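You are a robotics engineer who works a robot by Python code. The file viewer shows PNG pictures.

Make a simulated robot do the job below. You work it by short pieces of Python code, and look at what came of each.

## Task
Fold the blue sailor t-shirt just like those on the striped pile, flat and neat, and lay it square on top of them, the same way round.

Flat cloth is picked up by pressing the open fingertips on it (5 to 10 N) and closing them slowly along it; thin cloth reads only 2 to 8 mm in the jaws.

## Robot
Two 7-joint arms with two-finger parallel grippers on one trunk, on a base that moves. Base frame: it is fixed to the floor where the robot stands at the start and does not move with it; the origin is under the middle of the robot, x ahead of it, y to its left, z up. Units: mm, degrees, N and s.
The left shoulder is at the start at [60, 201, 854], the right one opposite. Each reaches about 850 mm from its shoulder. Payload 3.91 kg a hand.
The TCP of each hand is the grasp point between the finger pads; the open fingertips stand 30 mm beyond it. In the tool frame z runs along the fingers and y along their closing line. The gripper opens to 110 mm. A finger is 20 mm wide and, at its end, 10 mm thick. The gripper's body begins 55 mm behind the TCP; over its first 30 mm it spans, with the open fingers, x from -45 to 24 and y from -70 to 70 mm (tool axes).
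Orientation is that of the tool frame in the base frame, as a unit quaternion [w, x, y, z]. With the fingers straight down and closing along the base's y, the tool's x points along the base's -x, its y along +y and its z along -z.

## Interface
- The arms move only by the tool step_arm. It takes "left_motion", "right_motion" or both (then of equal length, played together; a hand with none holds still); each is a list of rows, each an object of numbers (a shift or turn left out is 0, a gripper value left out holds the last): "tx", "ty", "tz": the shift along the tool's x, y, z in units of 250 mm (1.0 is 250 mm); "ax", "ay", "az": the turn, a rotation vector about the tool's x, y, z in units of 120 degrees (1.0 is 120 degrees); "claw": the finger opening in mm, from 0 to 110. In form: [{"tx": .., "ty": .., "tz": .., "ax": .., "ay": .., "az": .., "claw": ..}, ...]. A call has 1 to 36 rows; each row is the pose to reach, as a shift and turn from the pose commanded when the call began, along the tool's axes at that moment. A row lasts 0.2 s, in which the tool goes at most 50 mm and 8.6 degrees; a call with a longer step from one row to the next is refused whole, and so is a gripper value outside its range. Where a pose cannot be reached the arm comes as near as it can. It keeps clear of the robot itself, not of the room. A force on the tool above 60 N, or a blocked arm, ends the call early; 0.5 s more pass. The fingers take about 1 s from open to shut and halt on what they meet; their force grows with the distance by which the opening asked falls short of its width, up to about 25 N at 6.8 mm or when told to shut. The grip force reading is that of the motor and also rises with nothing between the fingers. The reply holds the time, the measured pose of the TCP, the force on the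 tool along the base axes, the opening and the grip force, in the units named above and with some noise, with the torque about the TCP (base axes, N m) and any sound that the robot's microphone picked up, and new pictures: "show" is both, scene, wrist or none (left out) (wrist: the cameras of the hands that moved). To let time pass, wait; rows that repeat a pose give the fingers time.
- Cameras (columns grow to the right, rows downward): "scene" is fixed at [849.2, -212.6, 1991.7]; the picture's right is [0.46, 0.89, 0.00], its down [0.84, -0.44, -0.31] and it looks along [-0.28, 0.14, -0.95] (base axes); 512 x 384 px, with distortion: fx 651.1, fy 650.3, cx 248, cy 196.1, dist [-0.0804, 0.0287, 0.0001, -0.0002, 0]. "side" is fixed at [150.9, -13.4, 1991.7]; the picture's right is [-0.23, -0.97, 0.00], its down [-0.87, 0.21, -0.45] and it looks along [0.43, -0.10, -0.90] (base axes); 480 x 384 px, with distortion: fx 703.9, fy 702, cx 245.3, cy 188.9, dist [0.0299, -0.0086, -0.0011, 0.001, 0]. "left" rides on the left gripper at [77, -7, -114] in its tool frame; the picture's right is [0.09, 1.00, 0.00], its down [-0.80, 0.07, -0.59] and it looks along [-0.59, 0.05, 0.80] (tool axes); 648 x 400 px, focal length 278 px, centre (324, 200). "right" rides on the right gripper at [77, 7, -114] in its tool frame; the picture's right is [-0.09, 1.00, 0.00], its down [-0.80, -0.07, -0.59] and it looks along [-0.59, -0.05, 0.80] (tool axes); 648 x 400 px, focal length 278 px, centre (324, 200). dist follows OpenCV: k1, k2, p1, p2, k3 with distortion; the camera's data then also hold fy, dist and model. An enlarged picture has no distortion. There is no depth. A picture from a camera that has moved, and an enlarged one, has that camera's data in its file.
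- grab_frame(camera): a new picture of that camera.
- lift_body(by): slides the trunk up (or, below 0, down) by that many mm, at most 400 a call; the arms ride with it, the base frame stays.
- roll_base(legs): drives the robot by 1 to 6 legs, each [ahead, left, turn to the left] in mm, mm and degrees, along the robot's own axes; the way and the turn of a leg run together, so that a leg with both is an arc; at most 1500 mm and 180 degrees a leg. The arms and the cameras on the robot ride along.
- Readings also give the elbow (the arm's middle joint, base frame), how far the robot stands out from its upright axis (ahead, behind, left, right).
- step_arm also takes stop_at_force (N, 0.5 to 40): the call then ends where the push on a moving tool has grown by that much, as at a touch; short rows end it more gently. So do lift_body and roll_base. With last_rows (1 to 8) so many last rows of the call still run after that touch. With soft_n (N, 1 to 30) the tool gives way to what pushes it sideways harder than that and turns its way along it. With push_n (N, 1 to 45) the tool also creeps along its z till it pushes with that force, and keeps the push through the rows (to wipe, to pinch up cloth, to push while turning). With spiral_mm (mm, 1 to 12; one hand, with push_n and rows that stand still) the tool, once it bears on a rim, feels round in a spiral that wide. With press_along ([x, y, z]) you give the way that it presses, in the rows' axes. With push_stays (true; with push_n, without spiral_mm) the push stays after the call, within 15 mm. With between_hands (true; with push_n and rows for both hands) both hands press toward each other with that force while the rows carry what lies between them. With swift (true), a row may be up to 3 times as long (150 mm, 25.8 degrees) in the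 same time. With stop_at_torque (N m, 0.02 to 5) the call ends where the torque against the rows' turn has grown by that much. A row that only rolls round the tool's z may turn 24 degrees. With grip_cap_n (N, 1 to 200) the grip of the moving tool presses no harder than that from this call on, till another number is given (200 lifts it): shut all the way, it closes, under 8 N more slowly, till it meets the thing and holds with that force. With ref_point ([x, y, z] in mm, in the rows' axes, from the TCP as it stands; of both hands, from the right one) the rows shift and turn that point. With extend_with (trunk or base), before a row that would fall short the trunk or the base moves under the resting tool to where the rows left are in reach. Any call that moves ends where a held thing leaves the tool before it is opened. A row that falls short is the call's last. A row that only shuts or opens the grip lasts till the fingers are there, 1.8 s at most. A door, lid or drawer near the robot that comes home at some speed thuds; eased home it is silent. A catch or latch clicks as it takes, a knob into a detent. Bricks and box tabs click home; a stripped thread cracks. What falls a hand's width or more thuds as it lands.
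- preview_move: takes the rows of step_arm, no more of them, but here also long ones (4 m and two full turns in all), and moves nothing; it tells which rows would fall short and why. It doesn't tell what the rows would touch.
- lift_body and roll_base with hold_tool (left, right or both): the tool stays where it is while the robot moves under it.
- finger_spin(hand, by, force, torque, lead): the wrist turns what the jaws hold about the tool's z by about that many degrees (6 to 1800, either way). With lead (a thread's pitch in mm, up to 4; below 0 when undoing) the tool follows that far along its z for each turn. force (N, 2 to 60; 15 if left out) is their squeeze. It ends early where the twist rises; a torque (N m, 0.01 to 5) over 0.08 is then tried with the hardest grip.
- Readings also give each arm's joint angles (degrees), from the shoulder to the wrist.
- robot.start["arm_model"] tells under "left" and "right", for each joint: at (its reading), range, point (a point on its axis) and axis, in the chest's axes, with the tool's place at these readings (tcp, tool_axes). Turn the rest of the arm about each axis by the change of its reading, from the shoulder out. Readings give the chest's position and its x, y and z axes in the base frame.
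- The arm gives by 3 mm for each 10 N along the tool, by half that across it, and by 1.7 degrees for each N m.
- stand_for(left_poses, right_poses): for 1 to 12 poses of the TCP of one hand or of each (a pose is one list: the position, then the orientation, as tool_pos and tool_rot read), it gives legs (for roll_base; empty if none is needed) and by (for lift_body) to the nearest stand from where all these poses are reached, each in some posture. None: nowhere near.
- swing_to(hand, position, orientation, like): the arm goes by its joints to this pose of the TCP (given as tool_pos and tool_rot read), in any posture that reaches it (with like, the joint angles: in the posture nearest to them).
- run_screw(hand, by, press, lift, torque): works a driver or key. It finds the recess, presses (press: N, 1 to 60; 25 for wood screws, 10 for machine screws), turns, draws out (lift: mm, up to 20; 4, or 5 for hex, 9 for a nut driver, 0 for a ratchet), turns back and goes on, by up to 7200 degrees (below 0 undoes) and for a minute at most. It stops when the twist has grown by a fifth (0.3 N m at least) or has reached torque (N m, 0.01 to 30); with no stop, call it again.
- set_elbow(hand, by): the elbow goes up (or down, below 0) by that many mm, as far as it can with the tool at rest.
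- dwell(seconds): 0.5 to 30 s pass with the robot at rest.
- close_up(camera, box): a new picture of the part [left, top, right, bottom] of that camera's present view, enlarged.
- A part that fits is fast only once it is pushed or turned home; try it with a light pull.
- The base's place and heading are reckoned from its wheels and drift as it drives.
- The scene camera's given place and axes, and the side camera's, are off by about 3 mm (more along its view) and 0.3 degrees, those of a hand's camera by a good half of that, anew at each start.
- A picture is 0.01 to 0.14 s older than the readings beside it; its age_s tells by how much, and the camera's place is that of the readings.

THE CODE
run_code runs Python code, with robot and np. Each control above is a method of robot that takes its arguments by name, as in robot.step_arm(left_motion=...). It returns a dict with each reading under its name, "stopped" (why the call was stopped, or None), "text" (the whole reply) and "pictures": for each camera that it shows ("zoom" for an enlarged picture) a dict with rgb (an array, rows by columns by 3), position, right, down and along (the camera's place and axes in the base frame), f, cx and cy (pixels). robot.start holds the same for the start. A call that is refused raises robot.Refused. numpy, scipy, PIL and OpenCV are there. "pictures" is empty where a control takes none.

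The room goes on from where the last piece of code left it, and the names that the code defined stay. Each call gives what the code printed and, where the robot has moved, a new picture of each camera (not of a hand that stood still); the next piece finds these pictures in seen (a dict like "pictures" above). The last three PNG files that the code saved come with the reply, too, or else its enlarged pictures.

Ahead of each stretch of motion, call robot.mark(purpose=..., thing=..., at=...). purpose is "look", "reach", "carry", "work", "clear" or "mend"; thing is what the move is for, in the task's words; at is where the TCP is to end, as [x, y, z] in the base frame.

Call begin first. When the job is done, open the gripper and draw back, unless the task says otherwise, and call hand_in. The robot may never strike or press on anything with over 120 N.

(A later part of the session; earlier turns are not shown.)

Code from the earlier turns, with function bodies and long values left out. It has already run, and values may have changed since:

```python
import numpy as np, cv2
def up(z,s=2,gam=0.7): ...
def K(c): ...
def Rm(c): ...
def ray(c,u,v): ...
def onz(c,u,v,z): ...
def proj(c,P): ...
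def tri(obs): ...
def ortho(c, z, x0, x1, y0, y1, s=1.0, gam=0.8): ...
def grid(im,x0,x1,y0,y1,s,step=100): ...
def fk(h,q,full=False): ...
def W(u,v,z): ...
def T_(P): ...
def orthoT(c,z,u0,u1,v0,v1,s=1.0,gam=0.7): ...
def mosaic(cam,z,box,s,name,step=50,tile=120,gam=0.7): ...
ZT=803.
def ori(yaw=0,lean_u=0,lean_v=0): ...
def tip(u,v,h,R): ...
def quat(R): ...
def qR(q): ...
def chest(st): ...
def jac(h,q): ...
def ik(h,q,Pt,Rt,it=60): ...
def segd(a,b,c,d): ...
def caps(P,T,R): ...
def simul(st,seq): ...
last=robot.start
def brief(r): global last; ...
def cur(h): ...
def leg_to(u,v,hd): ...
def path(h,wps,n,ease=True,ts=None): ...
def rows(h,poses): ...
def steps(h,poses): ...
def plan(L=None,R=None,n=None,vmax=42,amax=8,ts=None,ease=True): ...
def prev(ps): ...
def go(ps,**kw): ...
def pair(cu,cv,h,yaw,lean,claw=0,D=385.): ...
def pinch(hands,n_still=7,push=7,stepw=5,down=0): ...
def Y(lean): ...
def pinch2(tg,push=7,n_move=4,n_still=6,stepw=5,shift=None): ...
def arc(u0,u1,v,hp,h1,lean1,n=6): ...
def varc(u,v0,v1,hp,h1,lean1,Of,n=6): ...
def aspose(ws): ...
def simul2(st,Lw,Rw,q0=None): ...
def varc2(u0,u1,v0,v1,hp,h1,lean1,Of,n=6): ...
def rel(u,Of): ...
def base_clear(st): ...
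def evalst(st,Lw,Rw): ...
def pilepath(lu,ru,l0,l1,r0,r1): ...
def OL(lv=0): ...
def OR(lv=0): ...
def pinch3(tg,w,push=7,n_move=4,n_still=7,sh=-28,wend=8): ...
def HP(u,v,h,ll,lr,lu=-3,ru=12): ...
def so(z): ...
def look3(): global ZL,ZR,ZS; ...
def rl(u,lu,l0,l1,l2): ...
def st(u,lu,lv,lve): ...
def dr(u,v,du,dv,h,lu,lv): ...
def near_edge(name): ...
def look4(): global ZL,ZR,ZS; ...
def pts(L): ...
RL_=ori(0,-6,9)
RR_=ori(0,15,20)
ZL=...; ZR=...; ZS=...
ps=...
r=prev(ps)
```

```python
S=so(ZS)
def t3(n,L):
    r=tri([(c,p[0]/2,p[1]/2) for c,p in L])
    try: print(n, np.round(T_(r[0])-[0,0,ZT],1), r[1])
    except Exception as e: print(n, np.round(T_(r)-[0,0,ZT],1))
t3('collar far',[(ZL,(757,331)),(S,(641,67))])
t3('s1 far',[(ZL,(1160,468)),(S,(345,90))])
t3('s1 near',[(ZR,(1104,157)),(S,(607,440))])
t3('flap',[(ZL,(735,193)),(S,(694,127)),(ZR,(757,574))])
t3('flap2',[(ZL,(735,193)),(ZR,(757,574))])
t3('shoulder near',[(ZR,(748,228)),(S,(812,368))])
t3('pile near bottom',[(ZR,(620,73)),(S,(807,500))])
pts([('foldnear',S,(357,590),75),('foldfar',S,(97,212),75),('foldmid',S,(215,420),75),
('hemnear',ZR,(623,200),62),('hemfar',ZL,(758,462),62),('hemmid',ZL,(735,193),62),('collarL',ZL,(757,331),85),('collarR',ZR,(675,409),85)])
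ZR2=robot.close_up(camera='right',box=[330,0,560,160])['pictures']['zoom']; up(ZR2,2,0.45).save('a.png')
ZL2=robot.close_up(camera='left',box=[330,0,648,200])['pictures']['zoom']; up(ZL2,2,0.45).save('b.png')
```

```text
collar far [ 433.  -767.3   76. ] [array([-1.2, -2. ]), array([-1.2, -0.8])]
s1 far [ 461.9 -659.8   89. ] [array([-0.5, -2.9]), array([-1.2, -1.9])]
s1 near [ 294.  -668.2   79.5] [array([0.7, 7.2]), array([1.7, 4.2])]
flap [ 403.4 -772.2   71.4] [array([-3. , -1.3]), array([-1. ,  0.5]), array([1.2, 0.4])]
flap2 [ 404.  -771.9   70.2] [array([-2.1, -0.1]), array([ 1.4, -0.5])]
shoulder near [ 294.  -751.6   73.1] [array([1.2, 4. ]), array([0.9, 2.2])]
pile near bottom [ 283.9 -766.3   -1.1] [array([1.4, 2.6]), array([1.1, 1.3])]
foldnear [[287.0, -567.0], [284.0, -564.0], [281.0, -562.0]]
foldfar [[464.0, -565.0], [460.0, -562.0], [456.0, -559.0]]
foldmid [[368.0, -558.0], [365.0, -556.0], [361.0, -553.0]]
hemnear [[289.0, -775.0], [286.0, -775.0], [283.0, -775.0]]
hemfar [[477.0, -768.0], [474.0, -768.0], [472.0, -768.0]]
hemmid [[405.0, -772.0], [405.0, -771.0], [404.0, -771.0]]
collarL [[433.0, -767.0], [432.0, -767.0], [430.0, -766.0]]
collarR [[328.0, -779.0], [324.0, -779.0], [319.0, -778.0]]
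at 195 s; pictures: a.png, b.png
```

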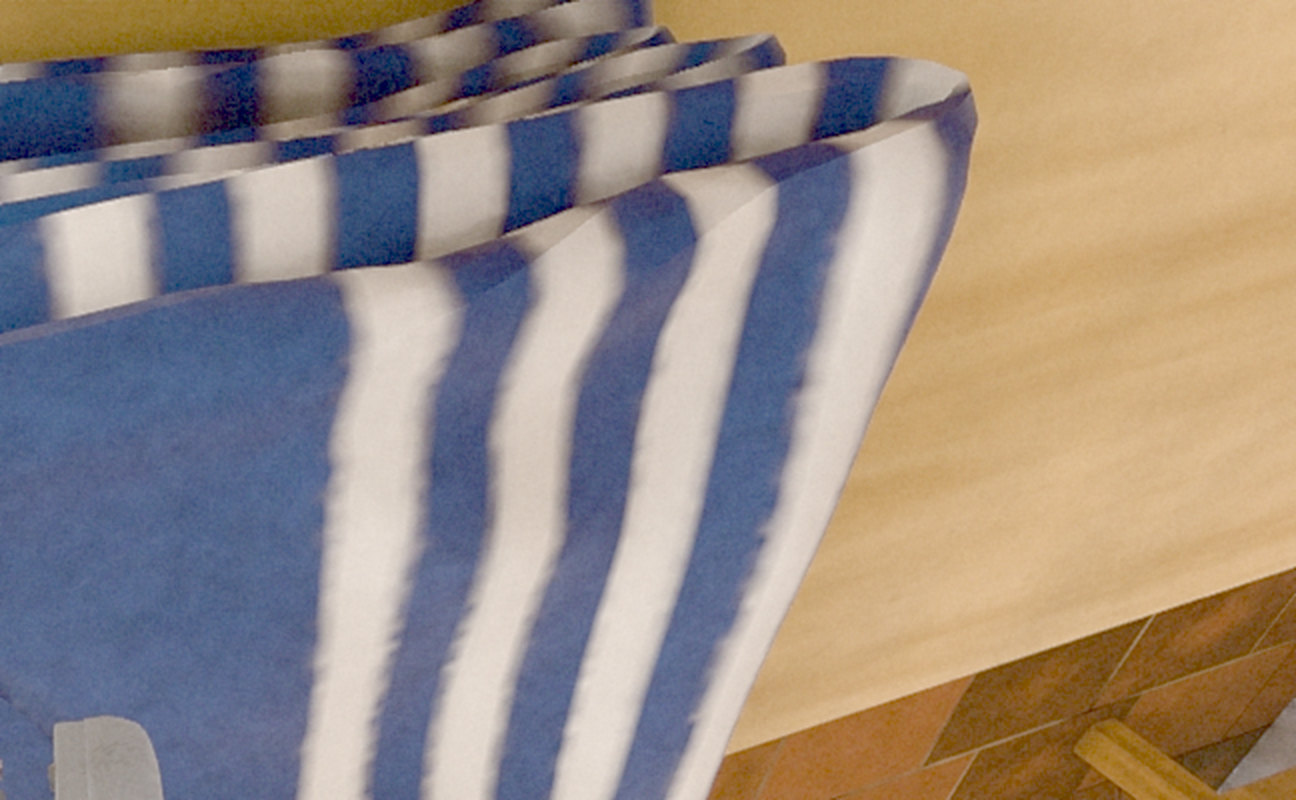

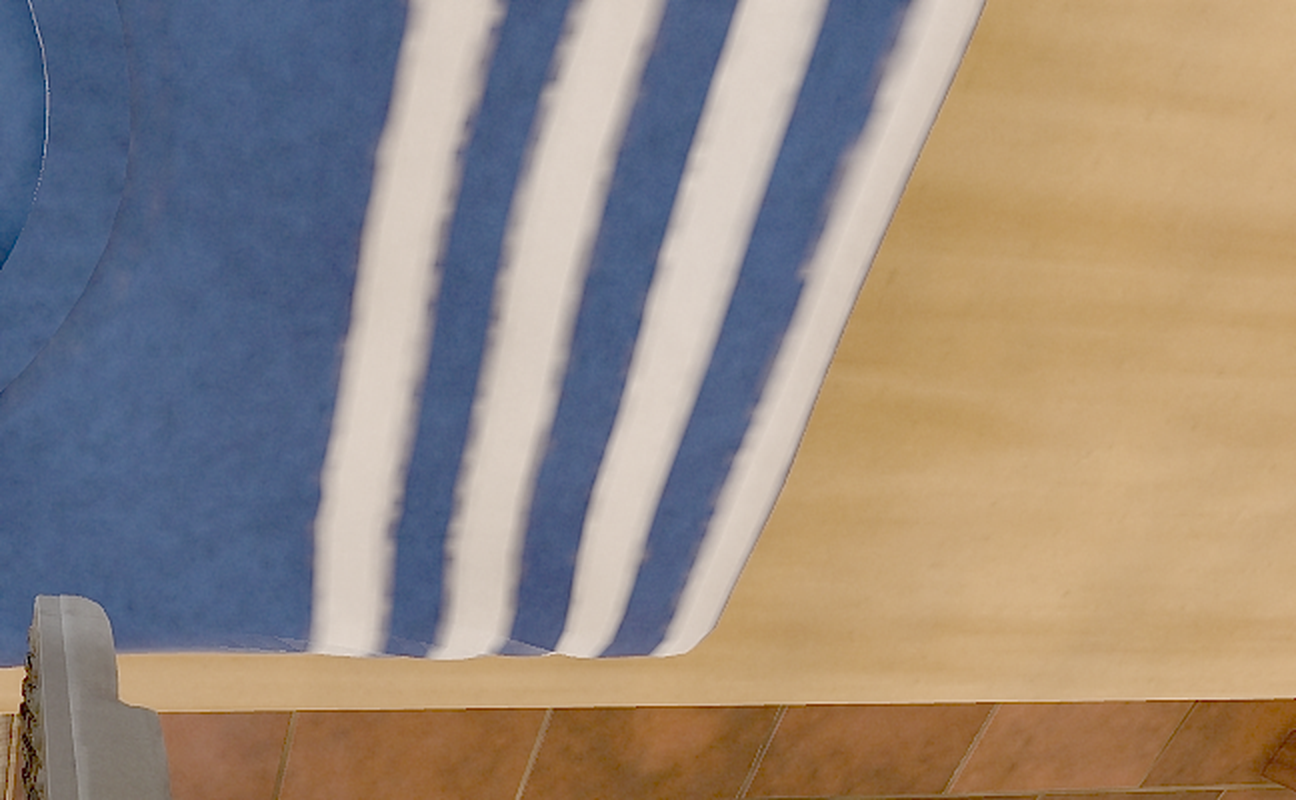

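```python
RLe=ori(0,4,6); RRe=ori(0,15,14)
ps=plan(L=[(410,-722,195,ori(0,-2,8),60),(310,-700,255,RLe,110)],R=[(275,-750,195,ori(0,15,18),60),(175,-800,255,RRe,110)],ts=[0,0.45,1],vmax=36)
r=prev(ps)
if 'every row' in r['text']:
    robot.mark(purpose='clear',thing='blue sailor t-shirt on the striped pile',at=ps['left'][-1][0].round().tolist())
    go(ps)
    ZL=robot.close_up(camera='left',box=[150,60,520,290])['pictures']['zoom']; up(ZL,2,0.45).save('a.png')
    ZR=robot.close_up(camera='right',box=[200,60,570,290])['pictures']['zoom']; up(ZR,2,0.45).save('b.png')
    ZS=robot.close_up(camera='side',box=[310,0,480,136])['pictures']['zoom']; up(ZS,2,0.45).save('c.png')
```

```text
rows 9 max step [[32.7, 1.6], [33.6, 1.1]]
every row is in reach
t 197.1 stopped None
  left tipT [ 309.9 -700.6  255.1] zT [0.07 0.11] F [-0.3, 0.0, 0.4] w 110.0 g 0.1 q [-10, 26, -3, 86, -28, 73, 45] elb [  74. -525. 1391.]
  right tipT [ 174.4 -800.2  253.8] zT [0.26 0.24] F [0.0, 0.0, -0.6] w 109.7 g 0.0 q [-17, 35, 29, 96, -27, 51, 28] elb [ -145. -1005.  1377.]
at 197 s; pictures: scene, right, left, side, a.png, b.png, c.png
```

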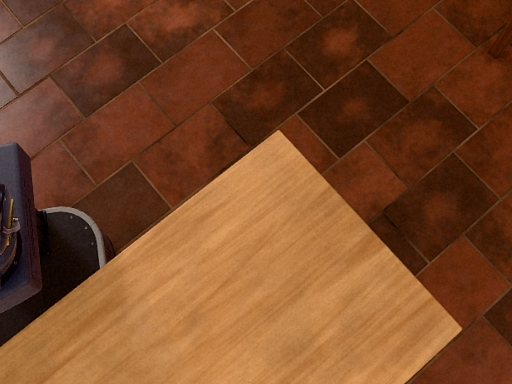

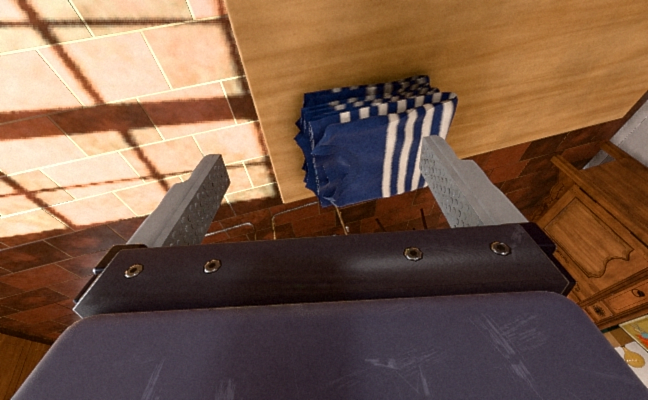

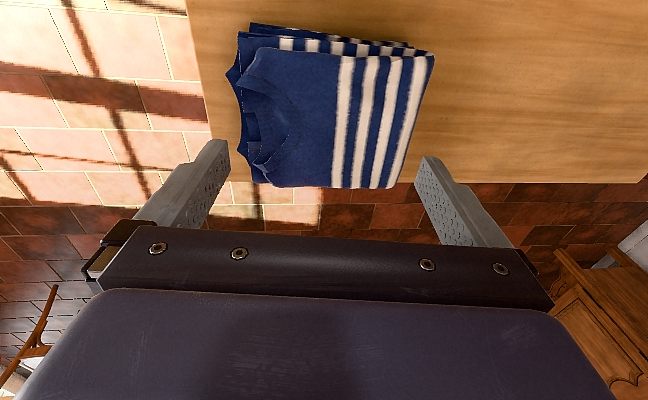

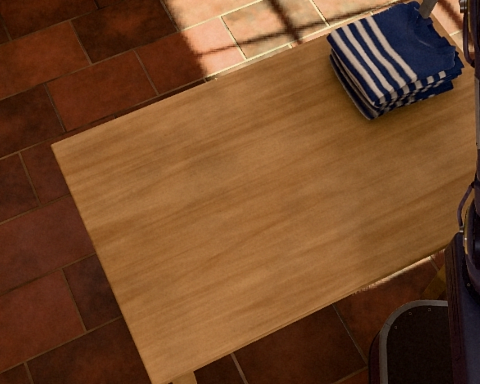

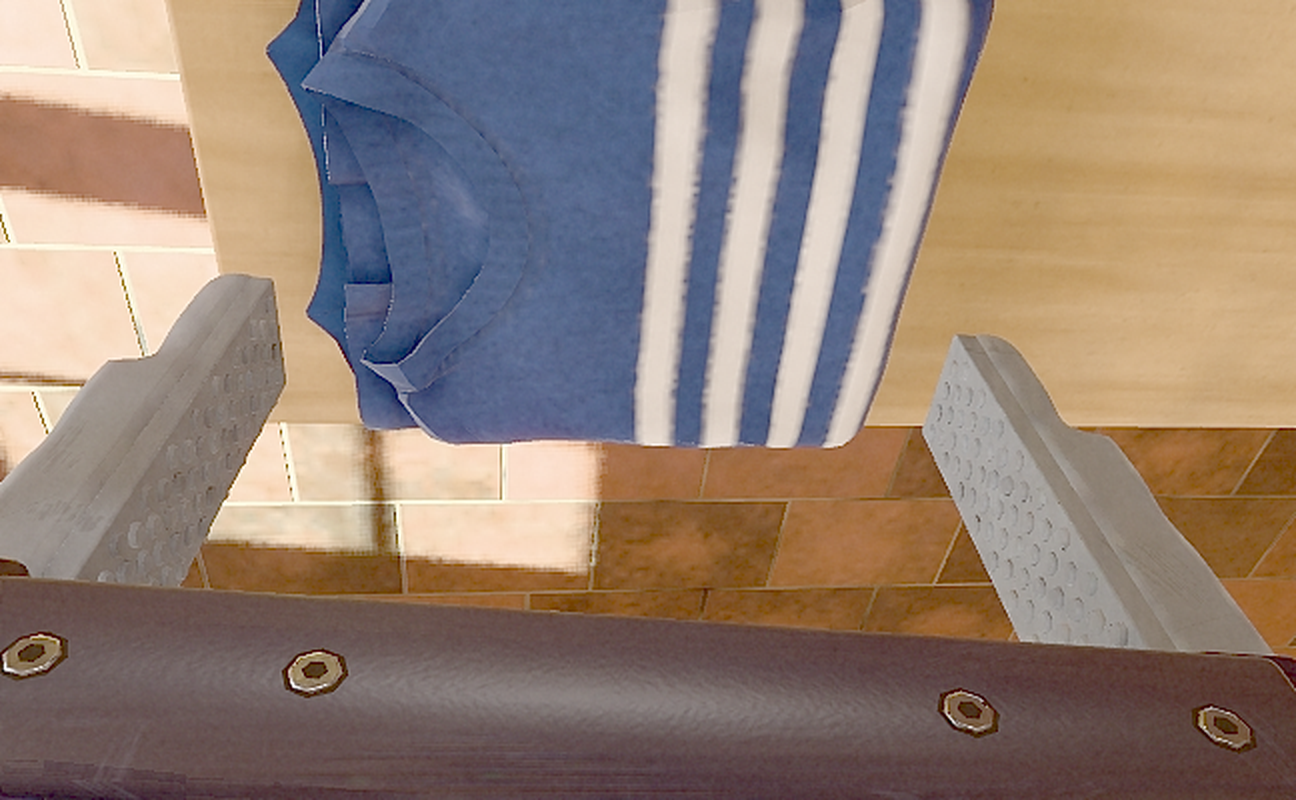

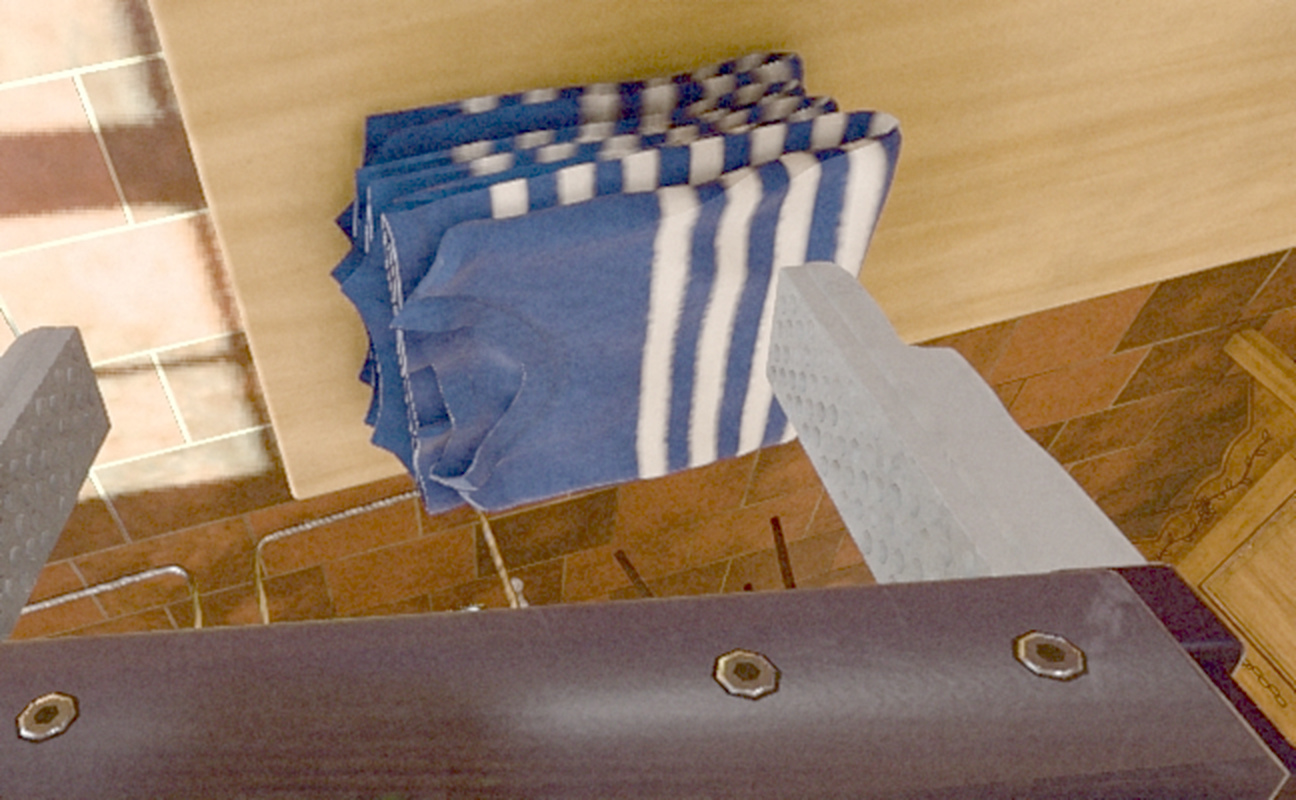

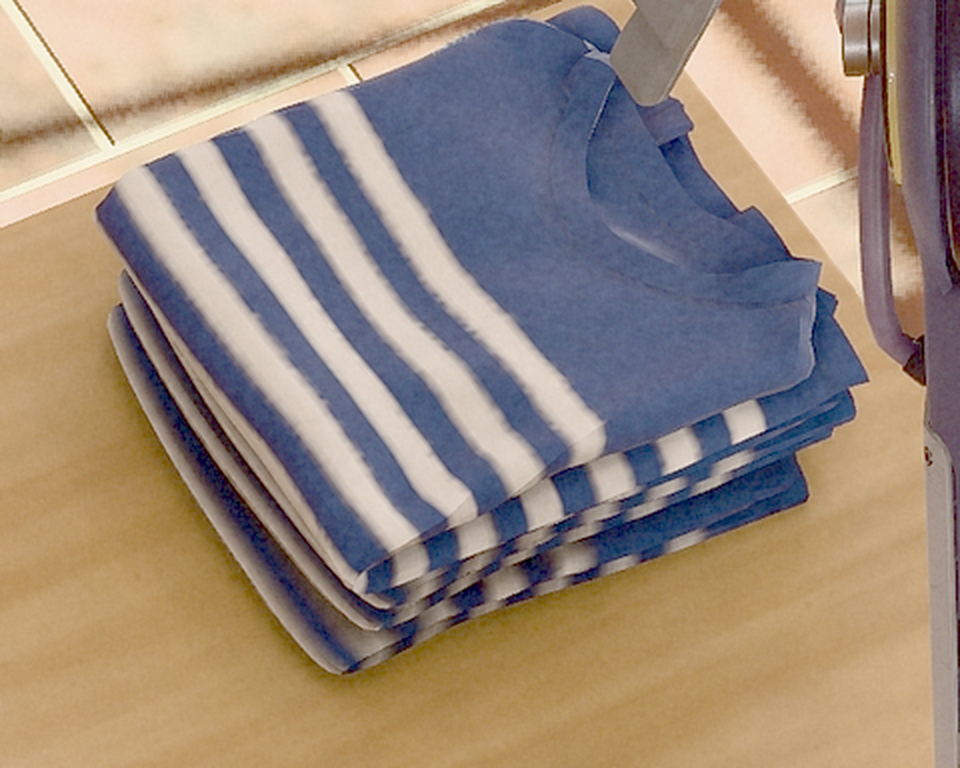

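```python
ZL=robot.close_up(camera='left',box=[170,0,500,204])['pictures']['zoom']; up(ZL,2,0.45).save('a.png')
S=so(ZS)
print(np.round(T_(tri([(ZR,385/2,213/2),(S,869/2,380/2)])[0])-[0,0,ZT],1),'hem near')
print(np.round(T_(tri([(ZR,390/2,324/2),(S,822/2,263/2)])[0])-[0,0,ZT],1),'collar near')
print(np.round(T_(tri([(ZR,898/2,125/2),(S,360/2,592/2)])[0])-[0,0,ZT],1),'fold near')
print(np.round(T_(tri([(ZR,835/2,103/2),(S,385/2,608/2)])[0])-[0,0,ZT],1),'pile top fold near')
print(np.round(T_(tri([(ZR,800/2,58/2),(S,340/2,672/2)])[0])-[0,0,ZT],1),'pile bottom fold near')
```

```text
[ 287.3 -773.3   62.5] hem near
[ 330.7 -778.3   74.9] collar near
[ 284.2 -565.4   75.3] fold near
[ 285.1 -580.1   52.9] pile top fold near
[ 288.7 -572.4   11.2] pile bottom fold near
at 197 s; pictures: a.png
```

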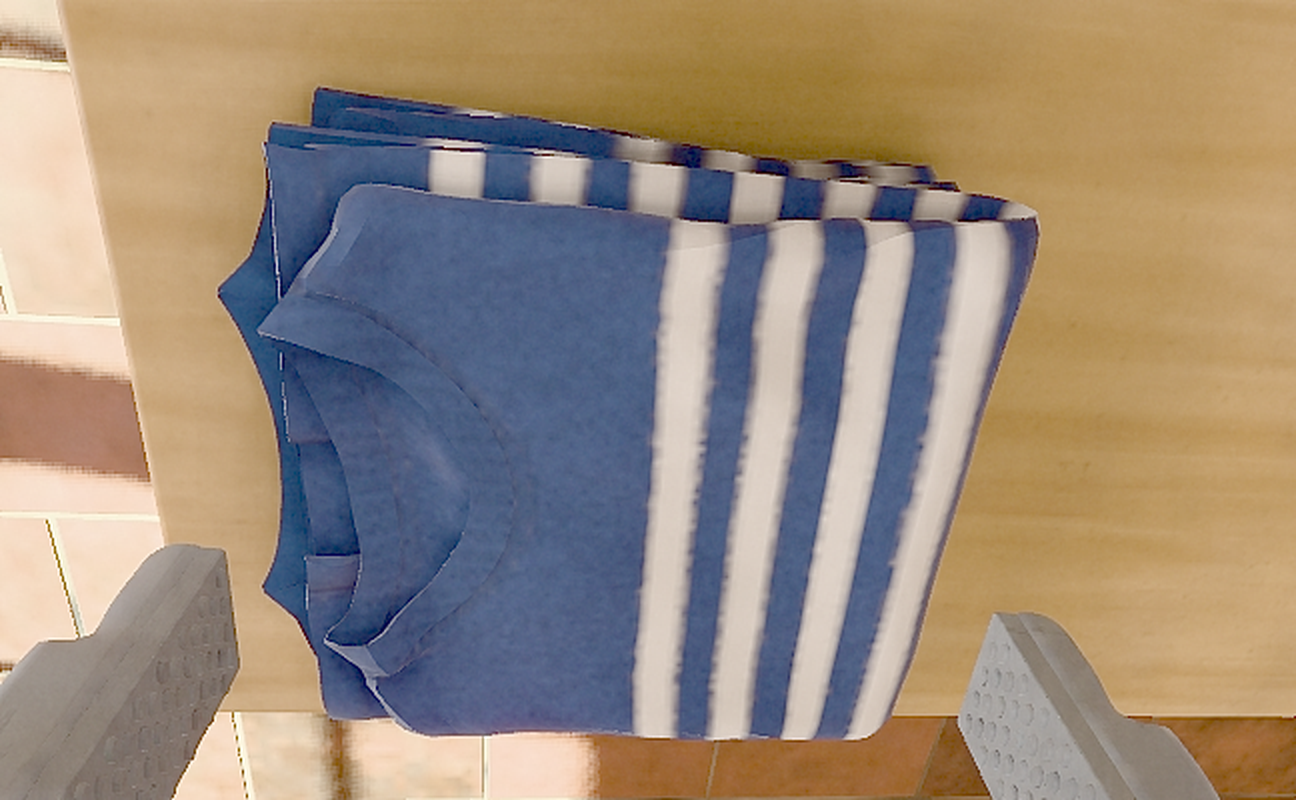

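Request:
hand_in()

```text
Handed in.
```

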